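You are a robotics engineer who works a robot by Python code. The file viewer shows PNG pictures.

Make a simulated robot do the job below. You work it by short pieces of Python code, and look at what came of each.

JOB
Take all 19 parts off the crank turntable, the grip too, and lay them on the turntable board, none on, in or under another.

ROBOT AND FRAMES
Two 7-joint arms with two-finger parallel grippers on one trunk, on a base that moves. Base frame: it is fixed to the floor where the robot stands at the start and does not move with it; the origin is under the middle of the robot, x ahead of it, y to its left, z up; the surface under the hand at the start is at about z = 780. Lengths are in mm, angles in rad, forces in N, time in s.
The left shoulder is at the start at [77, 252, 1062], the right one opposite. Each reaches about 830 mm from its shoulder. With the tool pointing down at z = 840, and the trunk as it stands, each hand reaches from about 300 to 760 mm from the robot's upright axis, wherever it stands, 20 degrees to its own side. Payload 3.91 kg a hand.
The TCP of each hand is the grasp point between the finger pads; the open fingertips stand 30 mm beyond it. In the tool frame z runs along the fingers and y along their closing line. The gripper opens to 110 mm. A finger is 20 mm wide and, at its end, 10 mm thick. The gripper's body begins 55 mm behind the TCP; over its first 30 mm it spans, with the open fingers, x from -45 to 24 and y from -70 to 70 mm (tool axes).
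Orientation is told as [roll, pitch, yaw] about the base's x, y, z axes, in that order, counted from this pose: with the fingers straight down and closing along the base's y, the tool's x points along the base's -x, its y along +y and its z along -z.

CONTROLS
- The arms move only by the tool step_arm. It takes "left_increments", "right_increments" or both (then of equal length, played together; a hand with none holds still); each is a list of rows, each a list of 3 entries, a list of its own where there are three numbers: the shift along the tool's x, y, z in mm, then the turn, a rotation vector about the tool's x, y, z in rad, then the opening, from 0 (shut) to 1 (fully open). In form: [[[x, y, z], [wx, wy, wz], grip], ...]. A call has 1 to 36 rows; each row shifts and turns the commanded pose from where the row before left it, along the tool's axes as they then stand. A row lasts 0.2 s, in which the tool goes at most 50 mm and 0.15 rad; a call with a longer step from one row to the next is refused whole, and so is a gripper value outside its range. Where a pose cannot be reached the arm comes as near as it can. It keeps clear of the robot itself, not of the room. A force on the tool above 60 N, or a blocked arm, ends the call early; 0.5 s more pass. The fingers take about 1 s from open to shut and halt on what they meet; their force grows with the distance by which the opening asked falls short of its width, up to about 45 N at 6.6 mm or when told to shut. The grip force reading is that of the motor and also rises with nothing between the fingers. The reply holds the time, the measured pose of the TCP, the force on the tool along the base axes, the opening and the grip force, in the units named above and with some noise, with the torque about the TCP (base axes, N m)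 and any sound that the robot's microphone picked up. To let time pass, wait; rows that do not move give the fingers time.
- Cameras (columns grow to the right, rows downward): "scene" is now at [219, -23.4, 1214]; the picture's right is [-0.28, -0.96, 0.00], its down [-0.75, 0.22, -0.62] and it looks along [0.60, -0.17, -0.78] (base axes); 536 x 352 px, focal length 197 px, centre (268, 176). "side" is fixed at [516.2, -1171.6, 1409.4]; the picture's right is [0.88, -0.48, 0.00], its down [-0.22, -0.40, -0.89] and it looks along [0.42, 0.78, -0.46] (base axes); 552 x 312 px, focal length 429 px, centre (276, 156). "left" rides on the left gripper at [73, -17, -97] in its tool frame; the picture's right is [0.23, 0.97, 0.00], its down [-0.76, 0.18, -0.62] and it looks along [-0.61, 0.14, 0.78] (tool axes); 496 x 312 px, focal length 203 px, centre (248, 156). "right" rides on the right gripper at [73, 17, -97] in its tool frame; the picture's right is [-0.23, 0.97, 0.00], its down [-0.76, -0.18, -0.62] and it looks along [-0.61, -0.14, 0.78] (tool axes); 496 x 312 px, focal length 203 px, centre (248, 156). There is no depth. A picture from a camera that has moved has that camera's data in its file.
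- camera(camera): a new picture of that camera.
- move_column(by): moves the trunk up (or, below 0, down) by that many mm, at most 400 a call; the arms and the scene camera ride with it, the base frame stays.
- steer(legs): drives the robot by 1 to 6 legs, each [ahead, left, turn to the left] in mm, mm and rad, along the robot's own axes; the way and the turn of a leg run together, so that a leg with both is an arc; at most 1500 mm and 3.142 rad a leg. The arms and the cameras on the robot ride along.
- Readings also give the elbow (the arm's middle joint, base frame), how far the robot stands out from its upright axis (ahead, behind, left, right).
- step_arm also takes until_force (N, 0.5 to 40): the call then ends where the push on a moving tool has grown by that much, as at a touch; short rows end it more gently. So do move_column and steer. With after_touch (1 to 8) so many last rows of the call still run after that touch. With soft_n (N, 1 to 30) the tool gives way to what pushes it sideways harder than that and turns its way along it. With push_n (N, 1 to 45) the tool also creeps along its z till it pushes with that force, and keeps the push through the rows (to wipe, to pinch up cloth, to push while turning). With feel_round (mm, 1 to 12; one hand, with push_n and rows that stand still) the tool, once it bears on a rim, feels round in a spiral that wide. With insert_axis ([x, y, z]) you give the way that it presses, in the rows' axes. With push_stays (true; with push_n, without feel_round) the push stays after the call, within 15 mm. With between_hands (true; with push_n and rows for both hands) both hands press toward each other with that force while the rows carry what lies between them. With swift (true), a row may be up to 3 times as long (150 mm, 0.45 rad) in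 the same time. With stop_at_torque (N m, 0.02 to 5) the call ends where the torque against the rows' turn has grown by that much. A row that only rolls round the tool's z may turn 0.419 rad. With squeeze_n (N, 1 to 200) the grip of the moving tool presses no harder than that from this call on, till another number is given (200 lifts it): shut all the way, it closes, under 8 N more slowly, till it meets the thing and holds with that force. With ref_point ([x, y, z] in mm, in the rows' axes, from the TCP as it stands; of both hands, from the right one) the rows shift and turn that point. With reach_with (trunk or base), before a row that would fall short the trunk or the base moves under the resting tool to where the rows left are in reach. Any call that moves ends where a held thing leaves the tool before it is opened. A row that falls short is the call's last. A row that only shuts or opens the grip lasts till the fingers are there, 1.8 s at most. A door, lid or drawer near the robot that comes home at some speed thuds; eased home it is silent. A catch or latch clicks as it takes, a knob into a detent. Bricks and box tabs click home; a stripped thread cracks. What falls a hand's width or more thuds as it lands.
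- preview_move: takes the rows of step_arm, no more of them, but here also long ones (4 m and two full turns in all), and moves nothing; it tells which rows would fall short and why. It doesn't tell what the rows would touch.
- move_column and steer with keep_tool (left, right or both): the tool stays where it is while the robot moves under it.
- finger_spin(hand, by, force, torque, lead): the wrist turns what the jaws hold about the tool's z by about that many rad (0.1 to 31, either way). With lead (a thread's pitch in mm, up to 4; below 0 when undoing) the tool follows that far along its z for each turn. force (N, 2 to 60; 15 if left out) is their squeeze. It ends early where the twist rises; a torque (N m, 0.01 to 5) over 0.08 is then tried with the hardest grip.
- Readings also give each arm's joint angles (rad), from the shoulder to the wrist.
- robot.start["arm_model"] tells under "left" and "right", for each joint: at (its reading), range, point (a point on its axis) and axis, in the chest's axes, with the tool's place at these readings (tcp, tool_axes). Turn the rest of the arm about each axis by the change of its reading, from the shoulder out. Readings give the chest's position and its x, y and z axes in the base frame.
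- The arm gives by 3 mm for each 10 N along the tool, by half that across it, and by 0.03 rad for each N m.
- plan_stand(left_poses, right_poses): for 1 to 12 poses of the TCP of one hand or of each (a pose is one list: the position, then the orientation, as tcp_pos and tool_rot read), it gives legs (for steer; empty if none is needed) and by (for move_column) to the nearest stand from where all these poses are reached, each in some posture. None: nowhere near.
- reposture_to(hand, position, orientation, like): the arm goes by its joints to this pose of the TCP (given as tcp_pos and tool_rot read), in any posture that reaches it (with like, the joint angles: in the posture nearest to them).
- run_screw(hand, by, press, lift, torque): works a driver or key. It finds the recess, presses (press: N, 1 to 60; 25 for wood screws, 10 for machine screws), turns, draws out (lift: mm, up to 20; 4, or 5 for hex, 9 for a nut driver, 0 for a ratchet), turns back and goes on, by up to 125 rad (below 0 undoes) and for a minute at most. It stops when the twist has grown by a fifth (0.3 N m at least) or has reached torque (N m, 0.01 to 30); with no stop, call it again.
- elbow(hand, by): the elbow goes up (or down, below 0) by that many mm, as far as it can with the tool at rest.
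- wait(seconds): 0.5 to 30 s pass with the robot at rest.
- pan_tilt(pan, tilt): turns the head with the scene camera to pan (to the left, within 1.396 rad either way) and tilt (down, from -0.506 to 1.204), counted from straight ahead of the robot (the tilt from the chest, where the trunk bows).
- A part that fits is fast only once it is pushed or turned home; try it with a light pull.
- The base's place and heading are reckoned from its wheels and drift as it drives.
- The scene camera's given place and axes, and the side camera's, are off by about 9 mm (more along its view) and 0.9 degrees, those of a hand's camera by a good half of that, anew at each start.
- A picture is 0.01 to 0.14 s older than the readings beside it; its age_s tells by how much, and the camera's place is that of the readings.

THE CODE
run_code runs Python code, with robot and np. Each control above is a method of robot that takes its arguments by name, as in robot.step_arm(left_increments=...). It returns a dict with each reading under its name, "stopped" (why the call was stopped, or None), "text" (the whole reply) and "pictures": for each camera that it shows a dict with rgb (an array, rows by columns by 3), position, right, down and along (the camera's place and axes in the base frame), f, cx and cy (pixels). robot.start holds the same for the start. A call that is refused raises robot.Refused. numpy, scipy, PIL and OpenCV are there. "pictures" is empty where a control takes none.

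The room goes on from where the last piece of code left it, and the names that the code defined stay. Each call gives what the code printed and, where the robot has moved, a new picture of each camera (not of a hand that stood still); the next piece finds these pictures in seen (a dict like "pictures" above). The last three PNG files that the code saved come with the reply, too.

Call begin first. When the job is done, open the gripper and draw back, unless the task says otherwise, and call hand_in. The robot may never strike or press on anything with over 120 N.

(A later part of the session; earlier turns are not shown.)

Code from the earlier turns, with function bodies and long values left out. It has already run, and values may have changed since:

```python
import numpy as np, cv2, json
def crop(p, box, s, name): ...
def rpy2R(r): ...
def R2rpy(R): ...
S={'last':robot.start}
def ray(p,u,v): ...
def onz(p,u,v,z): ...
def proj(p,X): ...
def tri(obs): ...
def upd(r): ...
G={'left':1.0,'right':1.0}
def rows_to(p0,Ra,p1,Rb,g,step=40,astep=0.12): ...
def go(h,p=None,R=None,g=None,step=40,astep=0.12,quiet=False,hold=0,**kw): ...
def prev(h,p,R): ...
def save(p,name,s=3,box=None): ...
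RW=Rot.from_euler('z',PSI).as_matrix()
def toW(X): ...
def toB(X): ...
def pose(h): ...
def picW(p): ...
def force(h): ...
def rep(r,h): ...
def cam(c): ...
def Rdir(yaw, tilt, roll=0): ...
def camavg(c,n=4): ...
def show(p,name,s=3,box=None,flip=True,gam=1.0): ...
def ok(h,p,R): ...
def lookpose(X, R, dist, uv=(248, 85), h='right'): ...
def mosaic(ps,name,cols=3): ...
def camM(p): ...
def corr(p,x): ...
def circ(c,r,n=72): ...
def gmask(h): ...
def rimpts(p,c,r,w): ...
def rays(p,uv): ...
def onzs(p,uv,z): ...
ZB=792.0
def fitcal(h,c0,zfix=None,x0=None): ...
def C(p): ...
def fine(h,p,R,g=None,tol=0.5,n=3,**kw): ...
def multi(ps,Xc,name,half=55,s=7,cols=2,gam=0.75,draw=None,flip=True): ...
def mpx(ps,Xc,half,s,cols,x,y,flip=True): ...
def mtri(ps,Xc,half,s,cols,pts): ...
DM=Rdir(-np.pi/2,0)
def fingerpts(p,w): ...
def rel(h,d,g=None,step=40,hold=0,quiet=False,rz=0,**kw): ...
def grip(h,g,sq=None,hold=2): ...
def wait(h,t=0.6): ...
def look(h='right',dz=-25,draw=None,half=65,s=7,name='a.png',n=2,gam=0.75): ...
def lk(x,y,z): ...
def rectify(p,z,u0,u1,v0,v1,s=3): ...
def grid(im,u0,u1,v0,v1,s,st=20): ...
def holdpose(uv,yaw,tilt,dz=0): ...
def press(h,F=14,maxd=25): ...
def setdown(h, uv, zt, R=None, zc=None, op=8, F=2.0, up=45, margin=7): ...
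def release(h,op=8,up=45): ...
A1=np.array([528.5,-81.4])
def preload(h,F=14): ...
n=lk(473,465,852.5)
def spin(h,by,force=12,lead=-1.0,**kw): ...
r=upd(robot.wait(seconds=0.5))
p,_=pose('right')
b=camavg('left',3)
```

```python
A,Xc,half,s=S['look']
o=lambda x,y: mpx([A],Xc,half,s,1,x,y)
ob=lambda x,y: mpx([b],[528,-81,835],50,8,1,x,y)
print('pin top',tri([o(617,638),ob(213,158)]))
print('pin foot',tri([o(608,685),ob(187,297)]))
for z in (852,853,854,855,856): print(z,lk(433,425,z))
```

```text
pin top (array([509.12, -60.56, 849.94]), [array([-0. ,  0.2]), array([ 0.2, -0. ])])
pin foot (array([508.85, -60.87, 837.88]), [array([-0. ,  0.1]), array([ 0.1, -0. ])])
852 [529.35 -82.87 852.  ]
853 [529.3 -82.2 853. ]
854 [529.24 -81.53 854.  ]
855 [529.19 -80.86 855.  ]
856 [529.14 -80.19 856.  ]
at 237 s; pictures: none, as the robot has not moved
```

```python
def rows(h,rs,**kw):
    r=upd(robot.step_arm(**{h+'_increments':rs},**kw)); G[h]=rs[-1][2]
    if r['stopped']: rep(r,h)
    snd=[l for l in r['text'].split('\n') if 'heard' in l]
    if snd: print(snd)
    return r
Z3=[0,0,0]
def stroke(h,ang,wopen=31.5,pitch=1.0,sq=14,pull=2.2):
    # start open at the start yaw; returns True if the part has come off (still held)
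    r=rows(h,[[Z3,Z3,0.]]*2,squeeze_n=sq)
    w=S['last'][h+'_gripper_width']; z0=pose(h)[0][2]
    n=int(np.ceil(ang/0.3))
    r=rows(h,[[[0,0,-pitch*ang/n/2/np.pi],[0,0,-ang/n],0.]]*n+[[Z3,Z3,0.]]*2)
    assert not r['stopped']
    f1=force(h); t1=S['last'][h+'_torque'][2]
    tot=0; off=True; fs=[]
    for k in range(3):
        r=rows(h,[[[0,0,-pull/2],Z3,0.]]*2+[[Z3,Z3,0.]]*3); tot+=pull
        f=(RW.T@np.array(S['last'][h+'_mean force']))[2]; fs.append(round(f,1))
        if f<-2.2: off=False; break
    print('w',w,'z0',round(z0,1),'F',f1.round(1),'Tz',t1,'pull',fs,'pos',pose(h)[0].round(1),'w',S['last'][h+'_gripper_width'])
    if off: return True
    g=wopen/110
    rows(h,[[[0,0,tot/2],Z3,0.]]*2+[[Z3,Z3,0.]]+[[Z3,Z3,g]]*2)
    n=int(np.ceil(ang/0.4))
    r=rows(h,[[Z3,[0,0,ang/n],g]]*n+[[Z3,Z3,g]])
    assert not r['stopped']
    return False
preload('left',10)
rel('right',[0,0,20],step=8,quiet=True,g=0.3)
go('right',[528,-81.5,895],Rdir(-3.0,0),quiet=True)
go('right',[528.5,-81.7,895],Rdir(-4.65,0),hold=2)
print(S['last']['right_joint angles'])
p,_=pose('right')
a=look(dz=-42,draw=[circ([p[0],p[1],854],12.5)])
```

```text
left pos [476.  -99.9 824. ] rot [-0.007, -0.99, -0.346] F [-0.   0.4  9.8] T [-0.07 -0.22  0.  ] w 0.0 gf 31.9 stop: None 
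right pos [528.7 -81.6 892.8] rot [-0.001, -0.002, 1.632] F [-0.5 -0.5 -0.1] T [-0.03 -0.01  0.03] w 32.8 gf 0.0 stop: None 
[1.97, 0.375, -1.3, 1.618, -1.714, 1.784, 2.704]
at 251 s; pictures: scene, right, side, a.png
```

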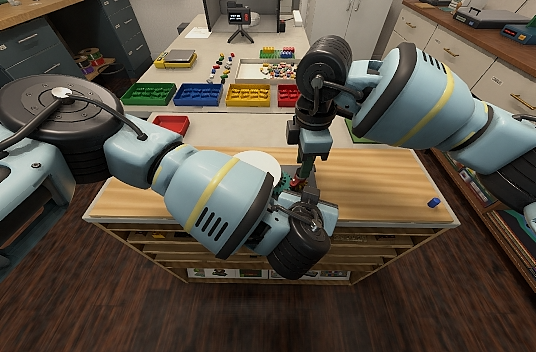

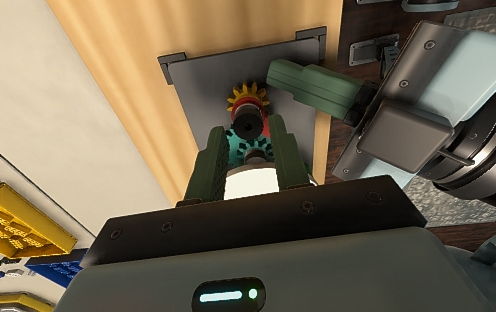

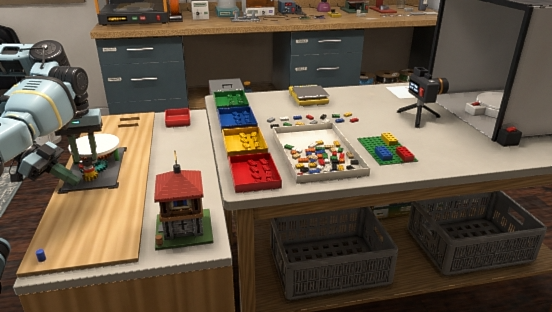

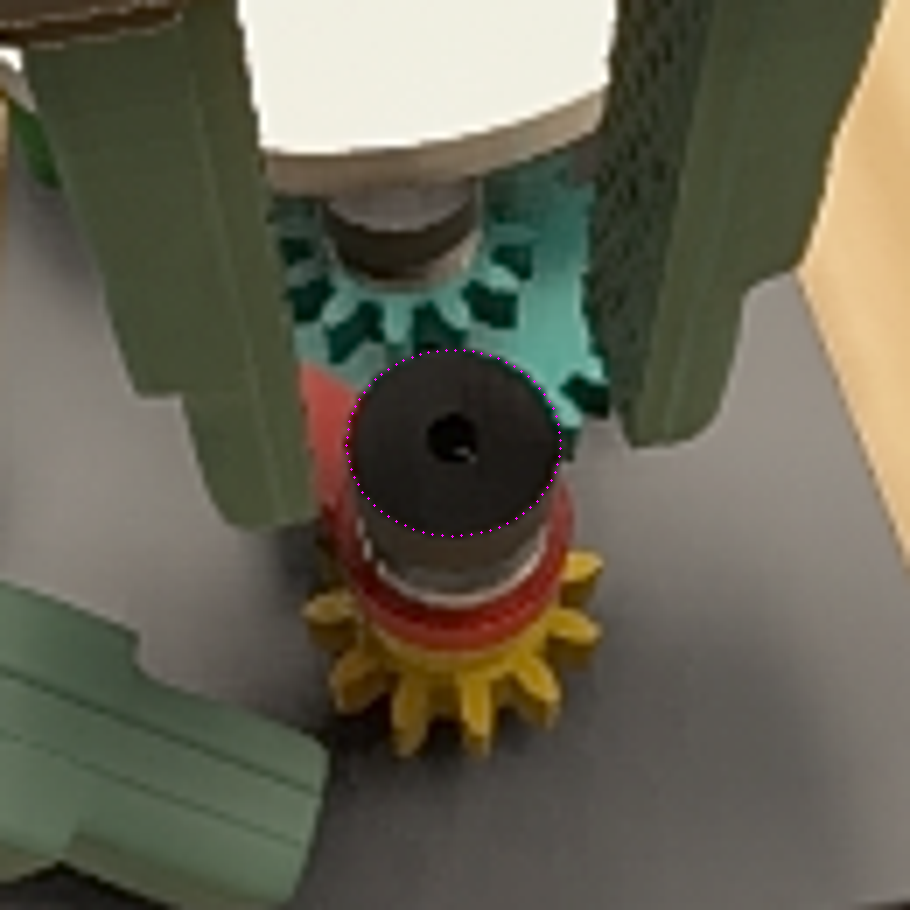

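```python
rel('right',[0,0,-16.5],step=5,hold=1)
for i in range(6):
    off=stroke('right',1.6)
    if off: break
print(off); rep({'text':''},'right'); rep({'text':''},'left')
p,_=pose('right')
a=look(draw=[circ([p[0],p[1],855.5],12.5)])
```

```text
right pos [526.7 -82.7 876.5] rot [-0.0, -0.002, 1.634] F [ 0.5  0.  -0.5] T [-0.02  0.02 -0.02] w 32.8 gf 0.0 stop: None 
w 24.2 z0 877.0 F [ 3.1 -0.7  2.3] Tz -0.01 pull [np.float64(-2.0), np.float64(-6.0)] pos [529.  -81.3 878.2] w 24.1
w 24.3 z0 876.6 F [ 1.2 -1.7  1.7] Tz -0.04 pull [np.float64(-3.0)] pos [528.4 -81.3 877.8] w 24.3
w 24.6 z0 877.2 F [-2.1 -0.1  0.1] Tz -0.01 pull [np.float64(-5.9)] pos [527.2 -81.1 878.7] w 24.6
w 24.2 z0 878.7 F [0.  2.7 1.6] Tz -0.01 pull [np.float64(-2.3)] pos [527.2 -81.2 878.9] w 24.2
w 24.4 z0 877.4 F [ 1.1  0.  -0.2] Tz 0.0 pull [np.float64(-5.6)] pos [528.2 -81.5 877.6] w 24.4
w 24.7 z0 876.6 F [2.3 2.3 0.6] Tz -0.01 pull [np.float64(-0.1), np.float64(-0.1), np.float64(-0.2)] pos [527.8 -82.7 884.7] w 24.5
True
right pos [527.8 -82.7 884.7] rot [-0.007, 0.001, -3.05] F [ 0.2 -0.4 -0.9] T [-0.01 -0.04  0.02] w 24.5 gf 12.1 stop: None 
left pos [475.9 -99.9 824. ] rot [-0.01, -0.988, -0.345] F [-0.  -0.2 10. ] T [-0.06 -0.18  0.02] w 0.0 gf 32.0 stop: None
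at 293 s; pictures: scene, right, side, a.png
```

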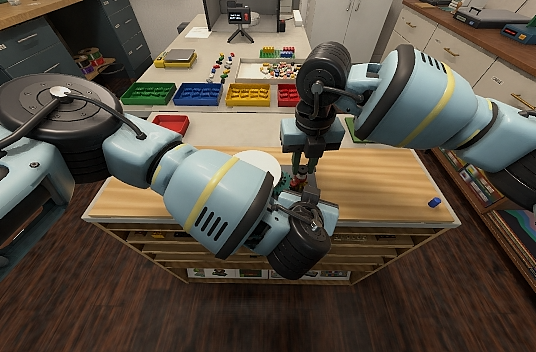

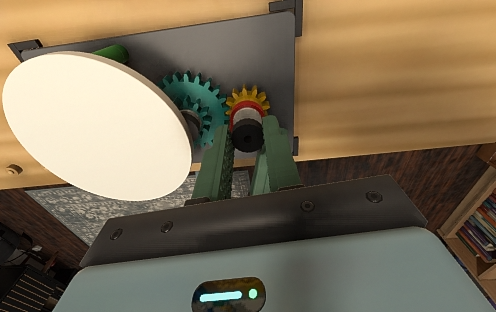

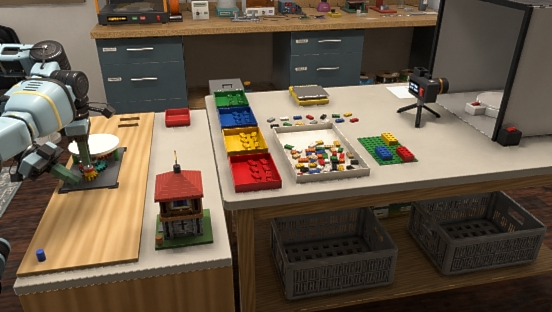

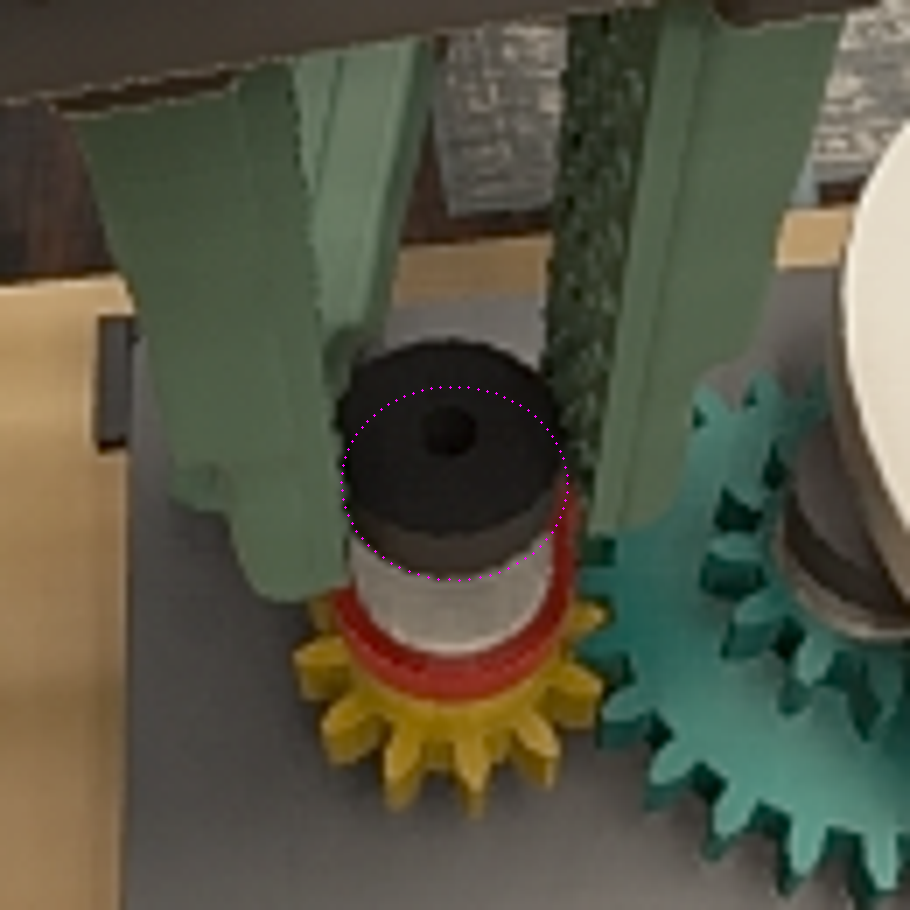

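```python
r=rel('right',[0,0,25],step=4,until_force=4)
assert not r['stopped']
go('right',[525,-200,915],DM,quiet=True)
setdown('right',(528,-400),ZB+37,DM)
a=look(name='b.png')
release('right')
a=look(dz=-60)
```

```text
right pos [527.4 -82.2 909.8] rot [-0.007, 0.003, -3.052] F [-1.   0.3 -1.1] T [0.02 0.02 0.03] w 24.5 gf 12.8 stop: None 
right pos [ 529.  -400.6  834.8] rot [0.005, -0.003, -1.571] F [ 0.1  0.4 -0.1] T [-0.01 -0.02  0.  ] w 24.5 gf 12.5 stop: None 
right pos [ 527.2 -400.8  824.4] rot [0.005, -0.003, -1.571] F [-0.2  0.  -0.1] T [-0.02  0.02  0.  ] w 24.5 gf 12.6 stop: None 
Traceback (most recent call last):
  File "code38", line 5, in <module>
    setdown('right',(528,-400),ZB+37,DM)
    ~~~~~~~^^^^^^^^^^^^^^^^^^^^^^^^^^^^^
  File "code27", line 11, in setdown
    assert r['stopped'] and 'force' in r['stopped']
           ^^^^^^^^^^^^^^^^^^^^^^^^^^^^^^^^^^^^^^^^
AssertionError
at 305 s; pictures: scene, right, side
```

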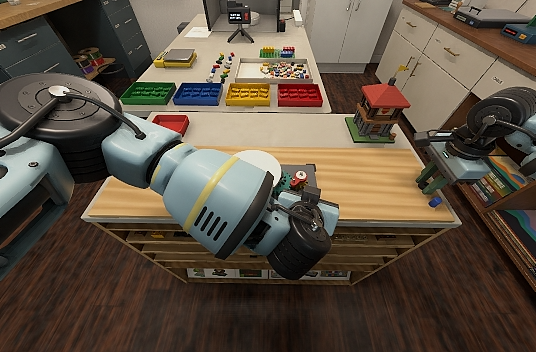

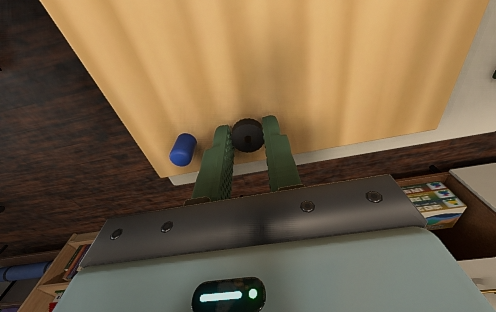

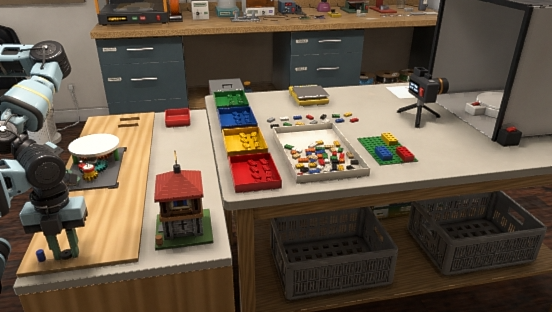

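```python
def touch(h,F=2.0):
    p,_=pose(h)
    r=rel(h,[0,0,ZB+30-5-p[2]],step=0.8,until_force=F)
    assert r['stopped'] and 'force' in r['stopped']
    wait(h,0.5)
def setdown(h,uv,zt,R=None,zc=None,F=2.0,margin=6):
    p,Rc=pose(h); R=Rc if R is None else R
    zc=max(p[2],zt+25) if zc is None else zc
    if abs(zc-p[2])>2: rel(h,[0,0,zc-p[2]],step=25,quiet=True)
    assert ok(h,[*uv,zc],R)
    r=go(h,[*uv,zc],R,step=30,quiet=True); assert not r['stopped']
    r=go(h,[*uv,zt+margin],R,step=20,hold=2); assert not r['stopped']
    touch(h,F)
touch('right')
a=look(name='b.png')
release('right')
a=look(dz=-60)
```

```text
right pos [ 527.1 -400.6  824.5] rot [0.005, -0.003, -1.571] F [ 0.6 -0.  -0.2] T [-0.03  0.02  0.01] w 24.5 gf 12.4 stop: stopped in row 4 (right hand): the force on the tool changed by as much as was asked; the commanded pose now lies on the row's line, as far along as the tool got 
right pos [ 527.3 -400.7  824.4] rot [0.005, -0.003, -1.571] F [-1.2 -0.5  0.1] T [0.02 0.01 0.01] w 24.5 gf 12.9 stop: None 
right pos [ 527.3 -400.7  824.5] rot [0.005, -0.003, -1.571] F [-0.3 -0.8  0.2] T [0.03 0.04 0.01] w 32.2 gf 0.0 stop: None 
right pos [ 527.1 -401.2  867.2] rot [0.005, -0.003, -1.571] F [ 0.  -0.5  0.9] T [ 0.02 -0.06  0.02] w 32.2 gf 0.1 stop: None
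at 310 s; pictures: scene, right, side, b.png, a.png
```

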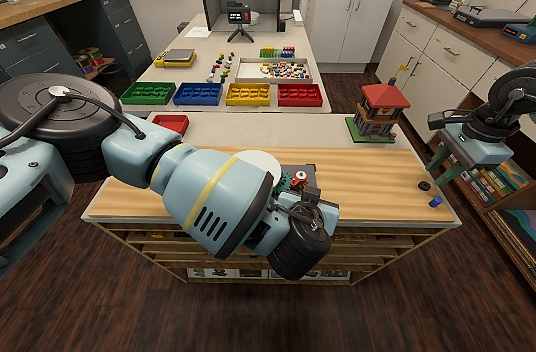

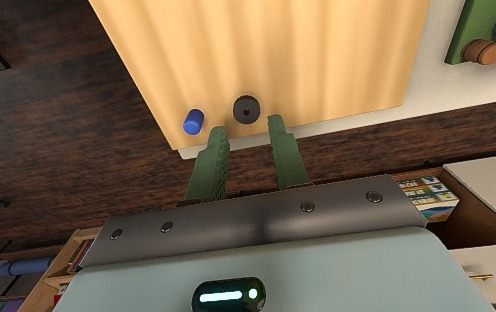

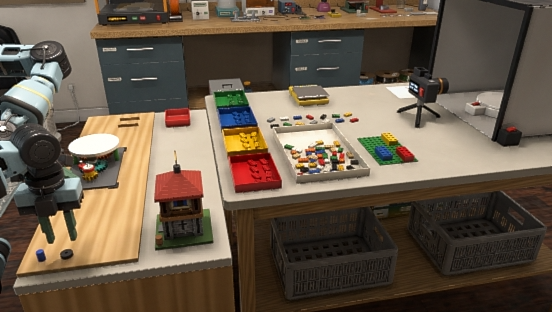

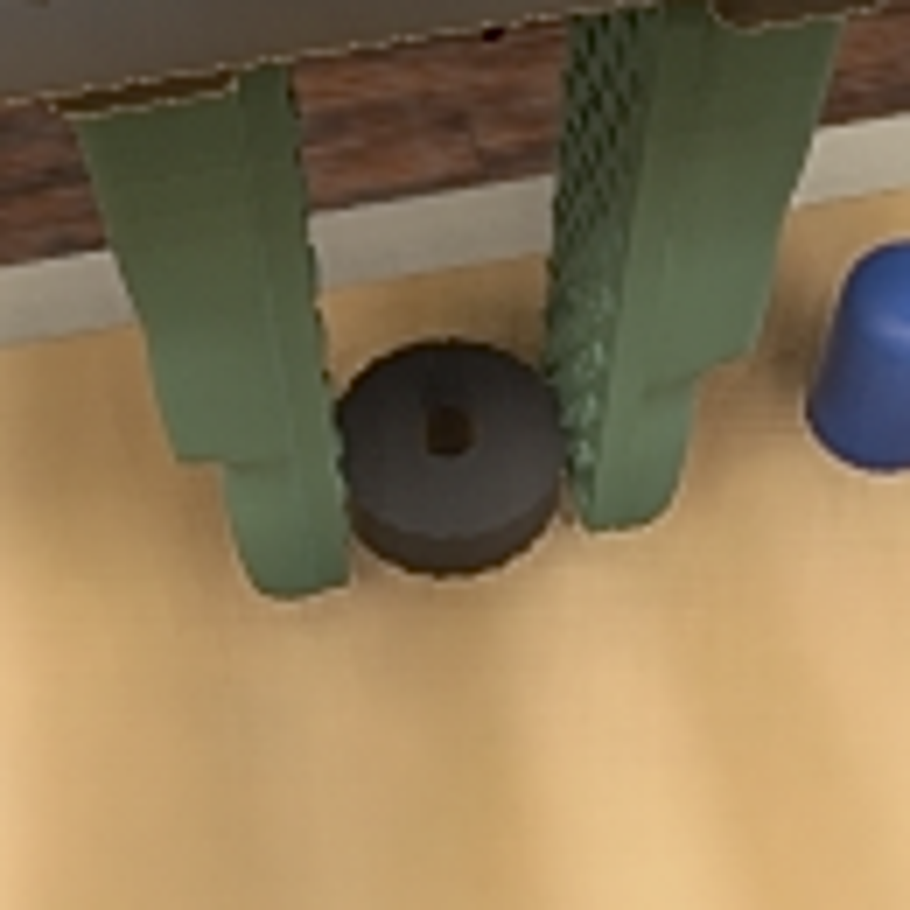

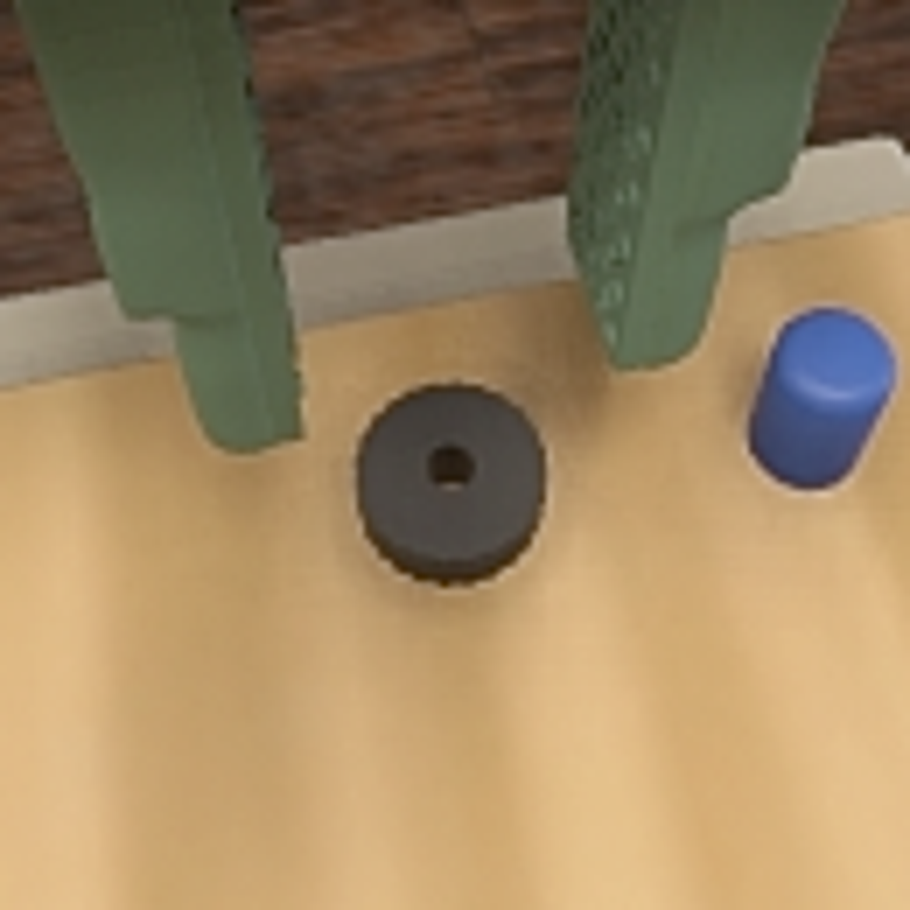

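```python
rel('right',[0,0,45],quiet=True)
go('right',[*A1,915],DM,g=0.3,quiet=True)
go('right',[*A1,885],DM,step=15,hold=2)
p,_=pose('right')
a=look(dz=-45,half=50,s=9,n=4,draw=[circ([p[0],p[1],840],12),circ([p[0],p[1],838],14)])
b=camavg('left',4)
multi([b],[528,-81,835],'b.png',half=40,s=11,cols=1,gam=0.55,draw=[circ([528.3,-81.6,z],12,24) for z in (838,842)])
```

```text
right pos [529.5 -82.1 886.8] rot [0.006, 0.002, -1.571] F [ 0.1 -0.2  0.7] T [0.   0.02 0.01] w 32.2 gf 0.1 stop: None
at 314 s; pictures: scene, right, side, a.png, b.png
```

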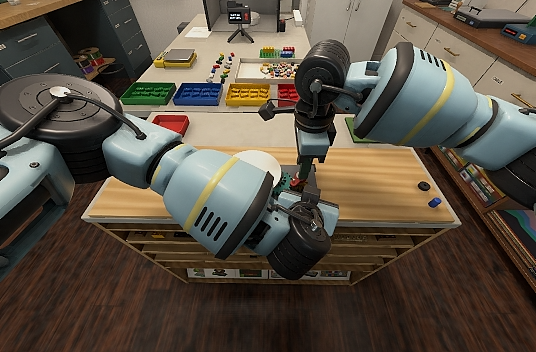

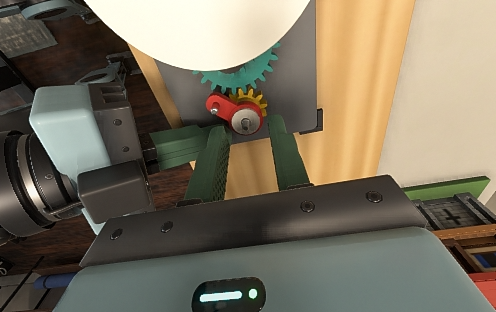

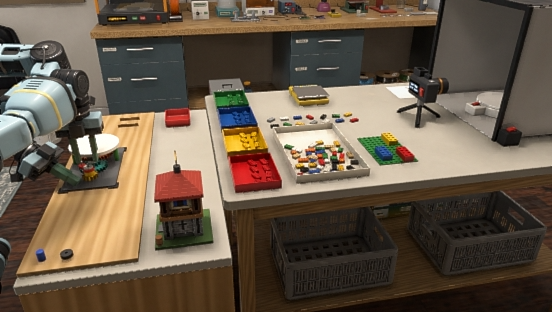

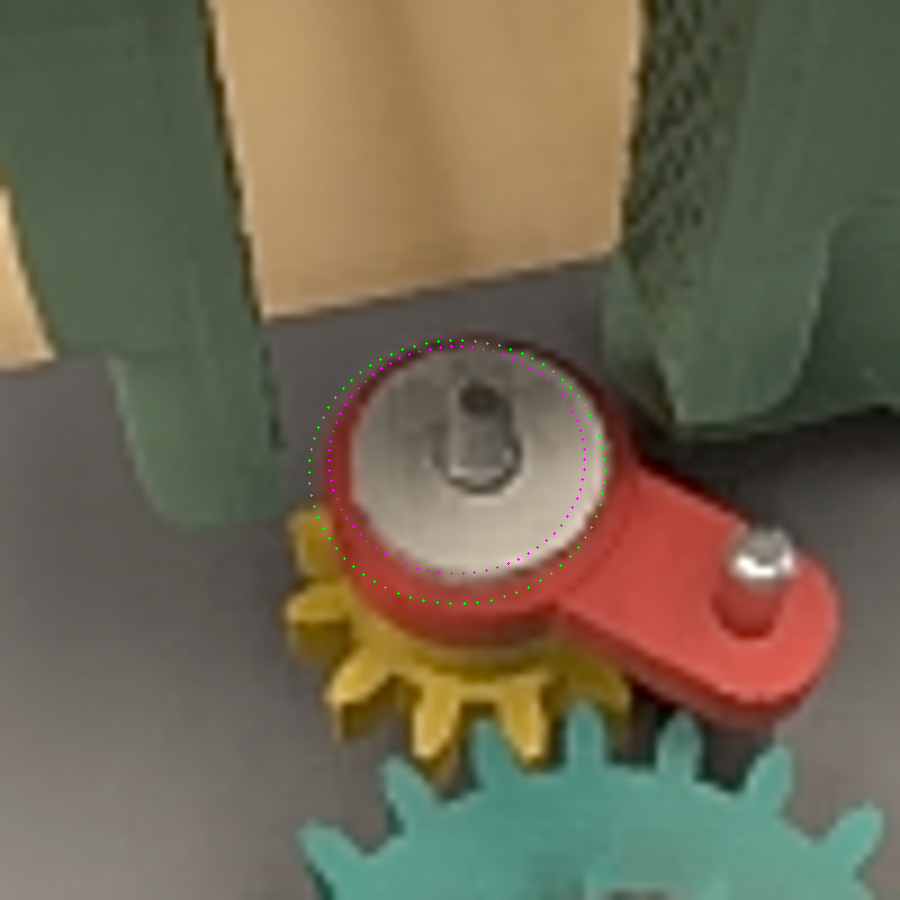

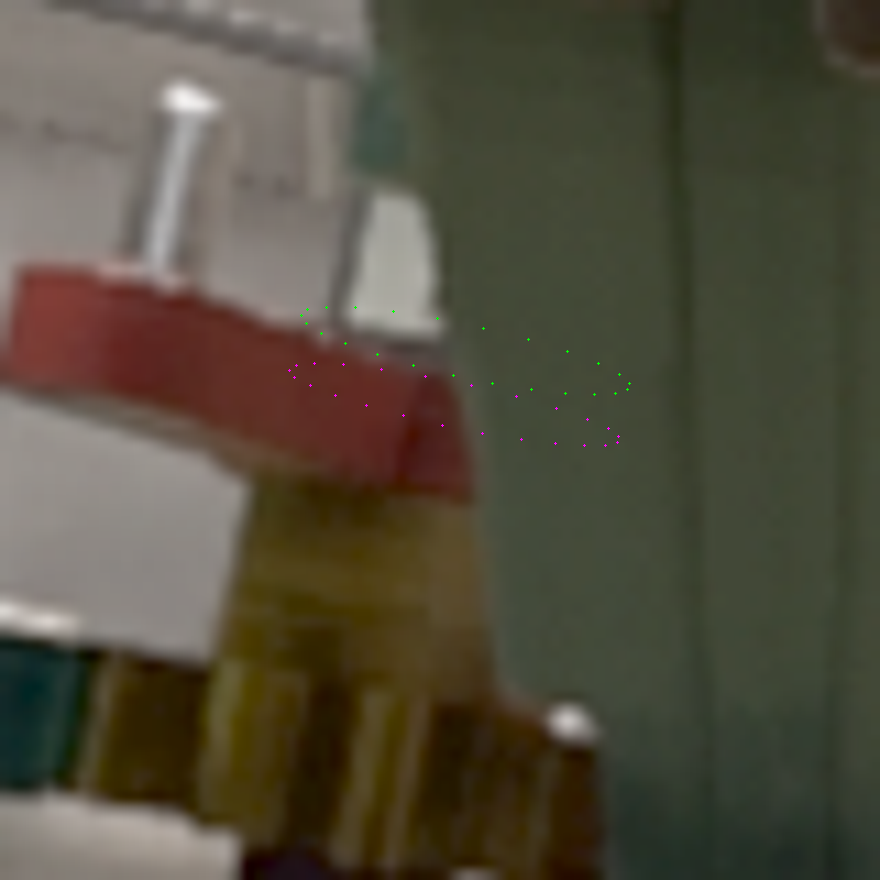

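```python
def center(h,xy,z=None,tol=0.5,n=6,gain=0.8):
    for i in range(n):
        p,_=pose(h); d=np.r_[np.array(xy)-p[:2],0 if z is None else z-p[2]]
        if np.linalg.norm(d[:2])<tol and abs(d[2])<1.0: break
        if np.linalg.norm(d)<4: d=d*gain
        r=rel(h,d,step=6,quiet=True,hold=2)
        if r['stopped']: break
    rep({'text':''},h)
wc=lk(478,460,840); print(wc)
go('right',[wc[0],wc[1],884],Rdir(-1.745,0),g=27.5/110,hold=2)
center('right',wc[:2],876)
p,_=pose('right')
a=look(dz=-36,half=50,s=9,n=3,draw=[circ([p[0],p[1],840],12)])
```

```text
[527.68 -81.18 840.  ]
right pos [527.2 -80.5 882.5] rot [0.0, 0.0, -1.747] F [ 0.2 -0.9 -0.6] T [ 0.01 -0.02  0.  ] w 27.7 gf 0.1 stop: None 
right pos [528.8 -81.8 875.1] rot [0.0, 0.0, -1.747] F [ 0.3 -0.1 -0.9] T [ 0.01  0.02 -0.03] w 27.7 gf 0.1 stop: None
at 319 s; pictures: scene, right, side, a.png
```

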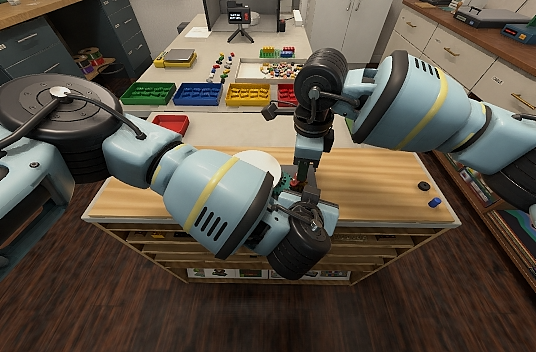

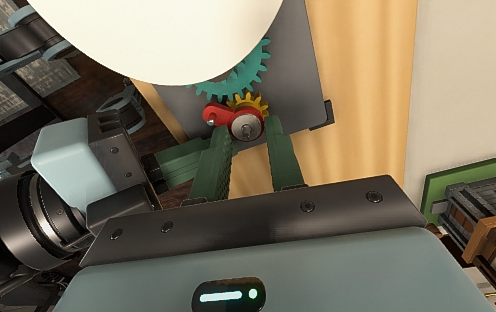

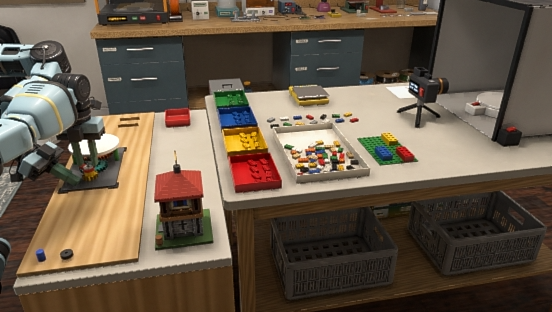

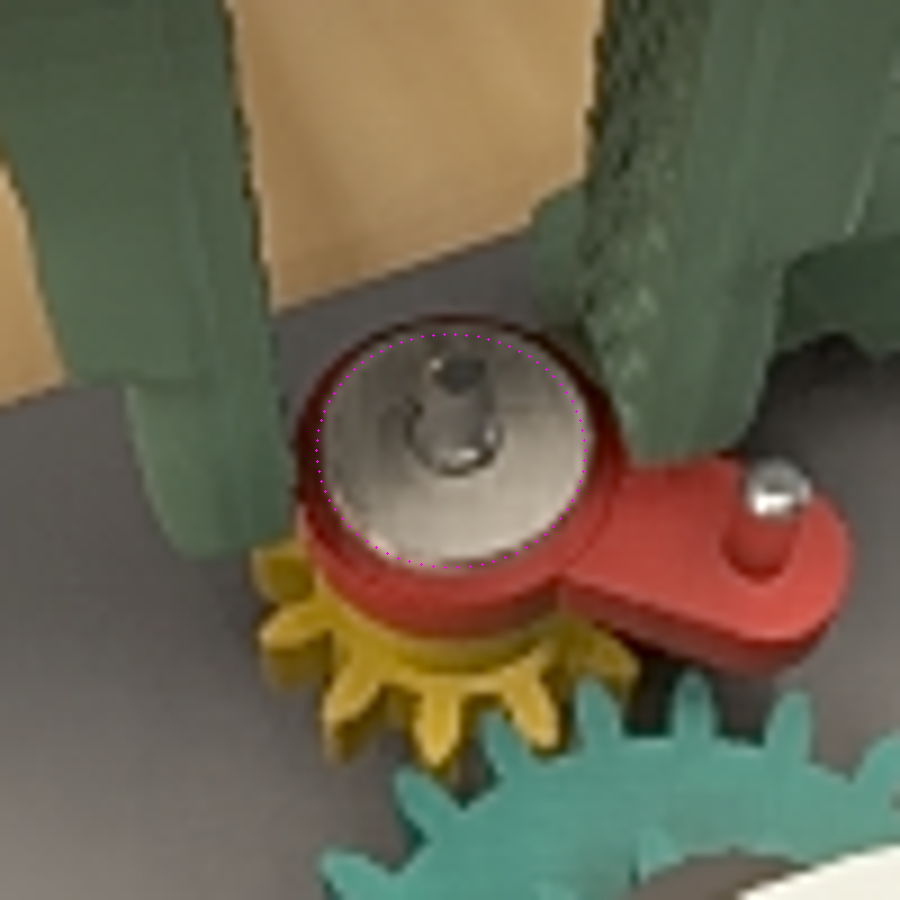

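```python
r=rel('right',[0,0,-12],step=0.6,until_force=2)
wait('right')
p,_=pose('right')
a=look(dz=-30,half=50,s=9,n=3,draw=[circ([p[0],p[1],840],12)])
```

```text
right pos [528.9 -80.5 866.6] rot [0.0, 0.0, -1.747] F [ 0.2 -0.4  0. ] T [0.01 0.01 0.01] w 27.7 gf 0.1 stop: stopped in row 16 (right hand): the force on the tool changed by as much as was asked; the commanded pose now lies on the row's line, as far along as the tool got 
right pos [528.9 -80.5 866.6] rot [0.0, 0.0, -1.747] F [0.4 0.2 0.7] T [-0.02  0.   -0.04] w 27.7 gf 0.2 stop: None
at 324 s; pictures: scene, right, side, a.png
```

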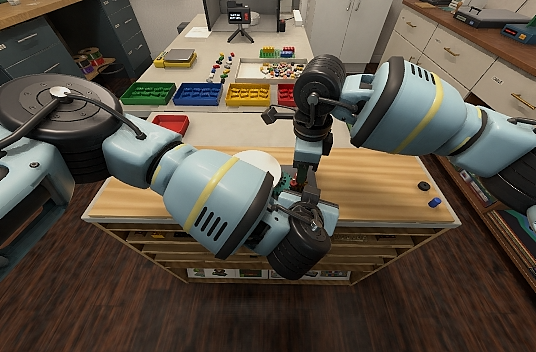

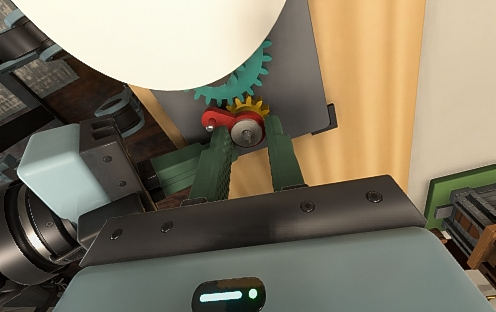

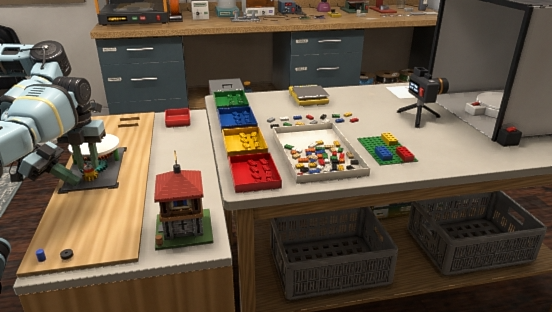

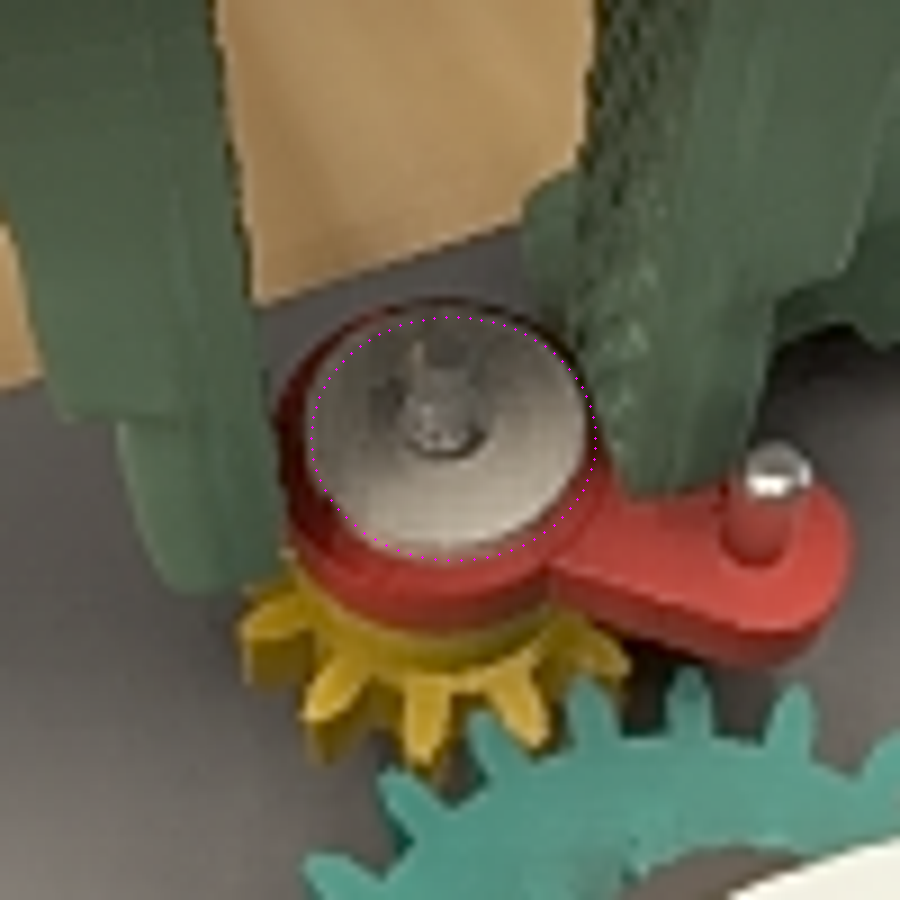

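```python
grip('right',0,12); wait('right')
r=rel('right',[0,0,5],step=0.7,until_force=3)
wait('right')
a=look(dz=-30,half=50,s=9,n=3)
```

```text
right pos [528.6 -80.4 866.6] rot [-0.002, 0.0, -1.747] F [-0.4  0.5 -0.1] T [-0.02  0.    0.01] w 23.8 gf 7.2 stop: None 
right pos [528.6 -80.4 866.6] rot [-0.002, 0.0, -1.747] F [-0.4 -0.3 -0.2] T [-0.   -0.02  0.02] w 23.8 gf 7.9 stop: None 
right pos [527.2 -80.3 871.5] rot [0.0, 0.0, -1.747] F [ 0.3 -0.5 -0.4] T [ 0.01  0.02 -0.01] w 23.8 gf 7.0 stop: None 
right pos [527.3 -80.2 871.5] rot [0.0, 0.0, -1.747] F [-0.4  0.5 -1. ] T [-0.06 -0.03  0.04] w 23.8 gf 7.2 stop: None
at 328 s; pictures: scene, right, side, a.png
```

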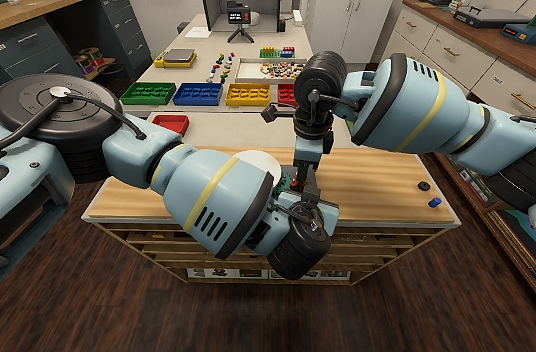

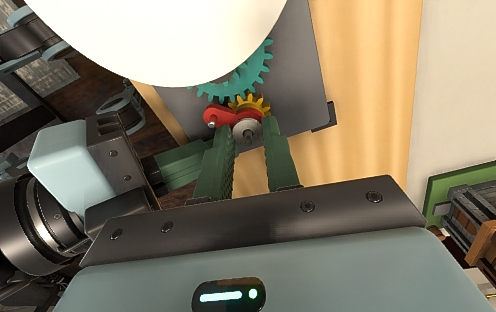

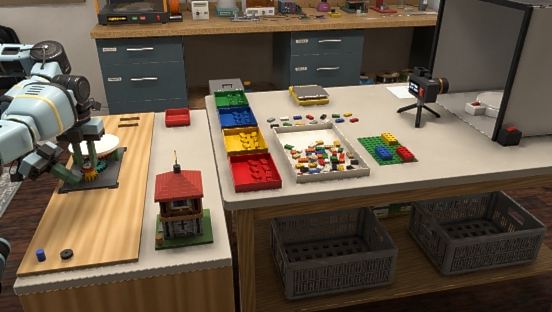

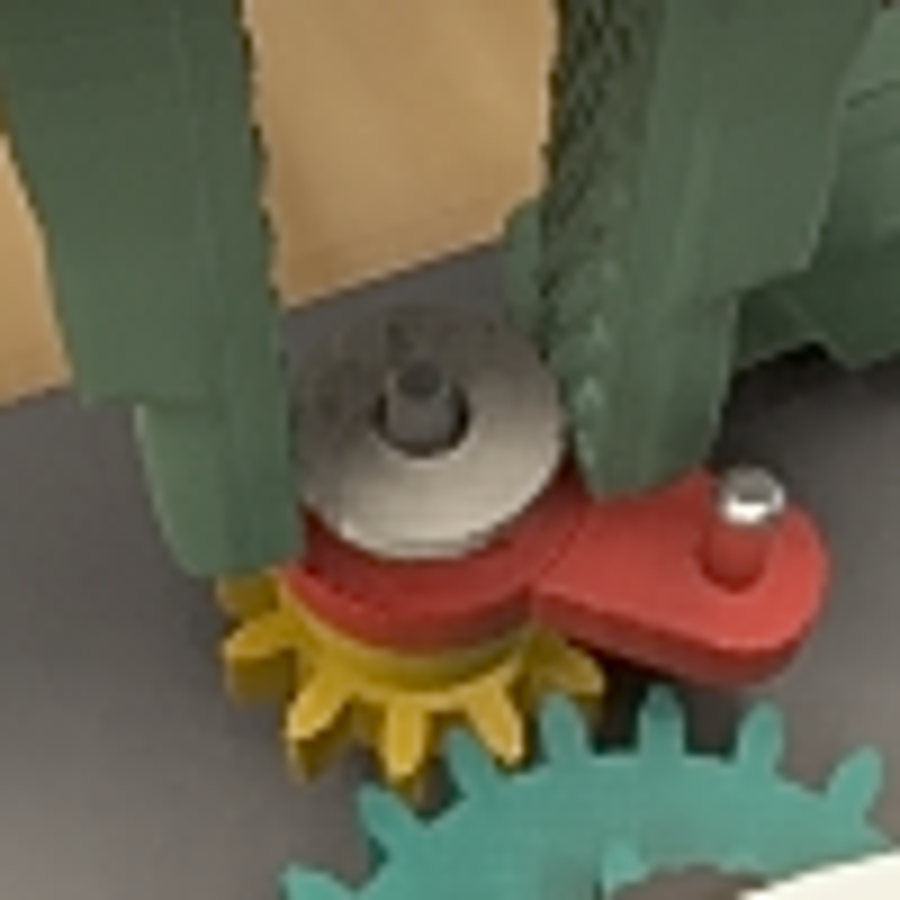

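```python
r=rel('right',[0,0,15],step=1.5,until_force=3)
assert not r['stopped']
rel('right',[0,0,10],quiet=True)
setdown('right',(478,-355),ZB+30.5,DM)
a=look(name='b.png')
release('right')
a=look(dz=-60)
```

```text
right pos [528.1 -80.1 887. ] rot [0.0, 0.0, -1.747] F [-0.3  0.1  0.5] T [-0.01  0.03  0.  ] w 23.8 gf 7.6 stop: None 
right pos [ 480.4 -354.4  828.9] rot [0.003, -0.005, -1.57] F [-0.1  0.2  0.7] T [-0.02 -0.01  0.01] w 23.8 gf 7.0 stop: None 
right pos [ 477.7 -353.2  820.8] rot [0.003, -0.005, -1.57] F [-0.3 -0.1  0.4] T [ 0.   -0.01  0.  ] w 23.8 gf 7.0 stop: stopped in row 10 (right hand): the force on the tool changed by as much as was asked; the commanded pose now lies on the row's line, as far along as the tool got 
right pos [ 477.7 -353.2  820.8] rot [0.003, -0.005, -1.57] F [0.9 0.8 0.1] T [0.   0.02 0.03] w 23.8 gf 6.8 stop: None 
right pos [ 478.1 -354.8  822.4] rot [0.003, -0.005, -1.57] F [ 0.3  0.4 -0.3] T [-0.03 -0.01 -0.02] w 31.2 gf 0.0 stop: None 
right pos [ 477.5 -355.8  868.4] rot [0.003, -0.005, -1.57] F [0.6 0.6 0.3] T [-0.    0.01  0.  ] w 31.2 gf 0.2 stop: None
at 341 s; pictures: scene, right, side, b.png, a.png
```

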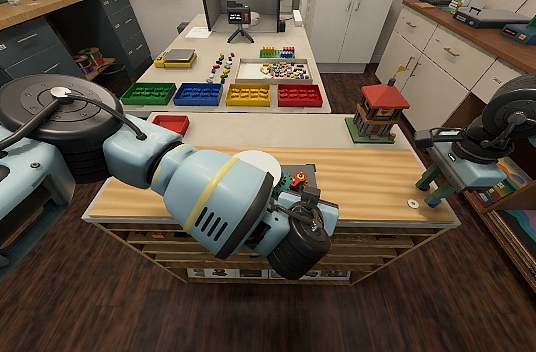

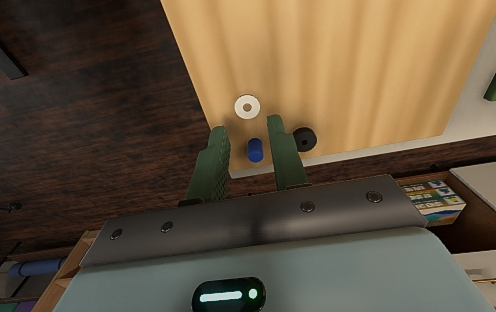

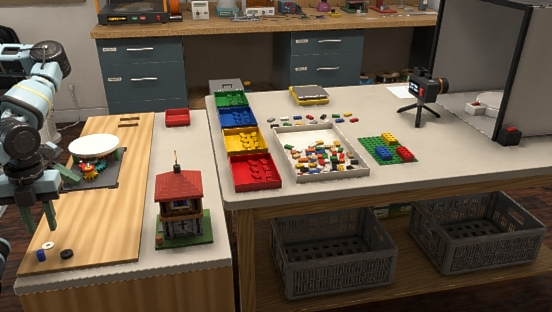

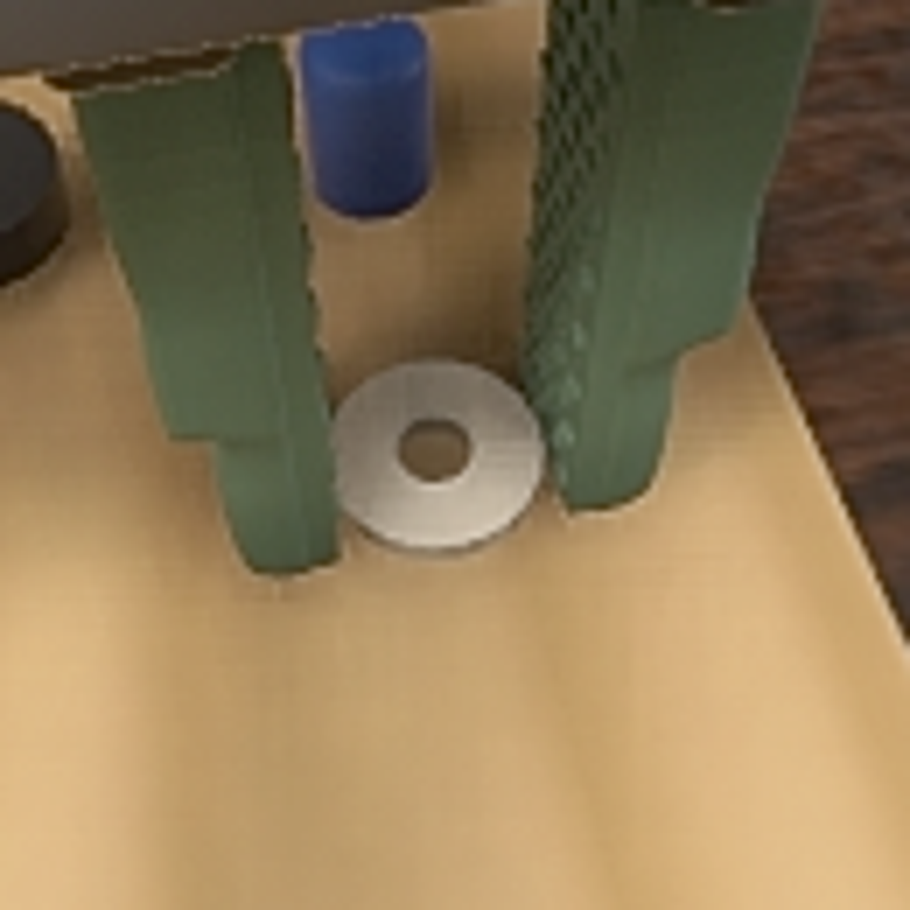

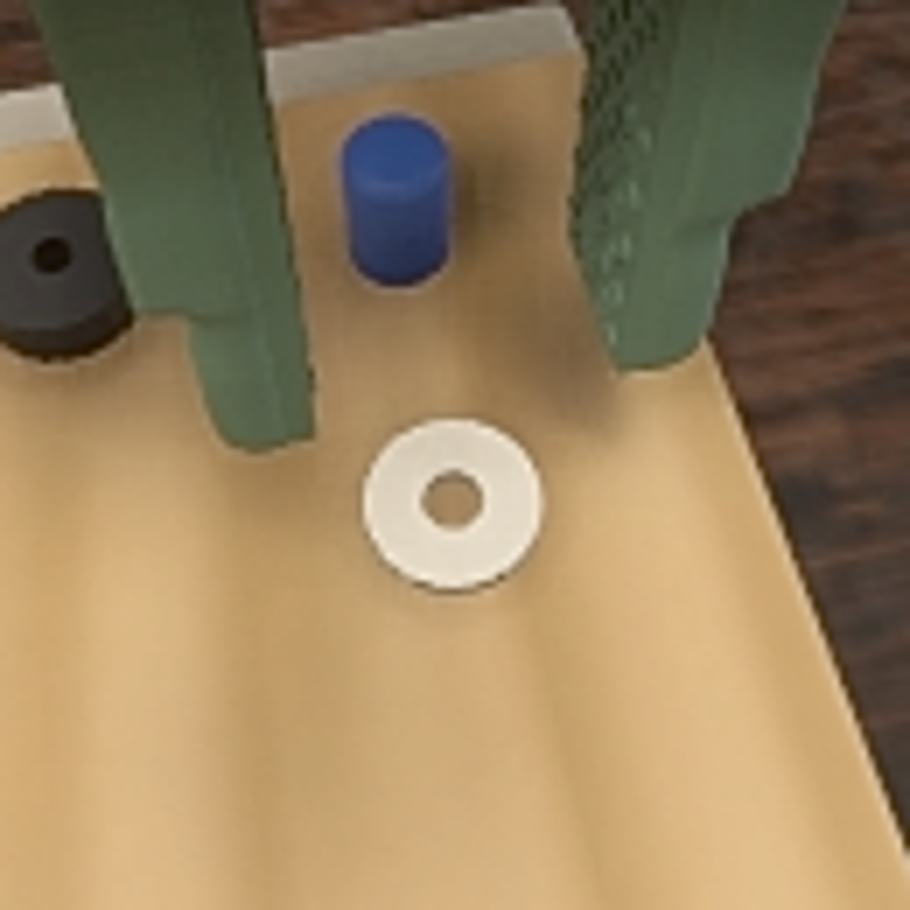

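```python
rel('right',[0,0,45],quiet=True)
go('right',[525,-150,915],Rdir(-2.6,0),g=40/110,quiet=True)
go('right',[*A1,905],Rdir(-3.96,0),quiet=True)
go('right',[*A1,882],Rdir(-3.96,0),step=10,hold=2)
p,_=pose('right')
a=look(dz=-45,half=55,s=8,n=3,draw=[circ([p[0],p[1],837],14.5)])
```

```text
right pos [528.9 -80.7 882.8] rot [-0.005, -0.003, 2.322] F [-0.  -0.2  0.2] T [ 0.    0.   -0.01] w 40.5 gf 0.0 stop: None
at 348 s; pictures: scene, right, side, a.png
```

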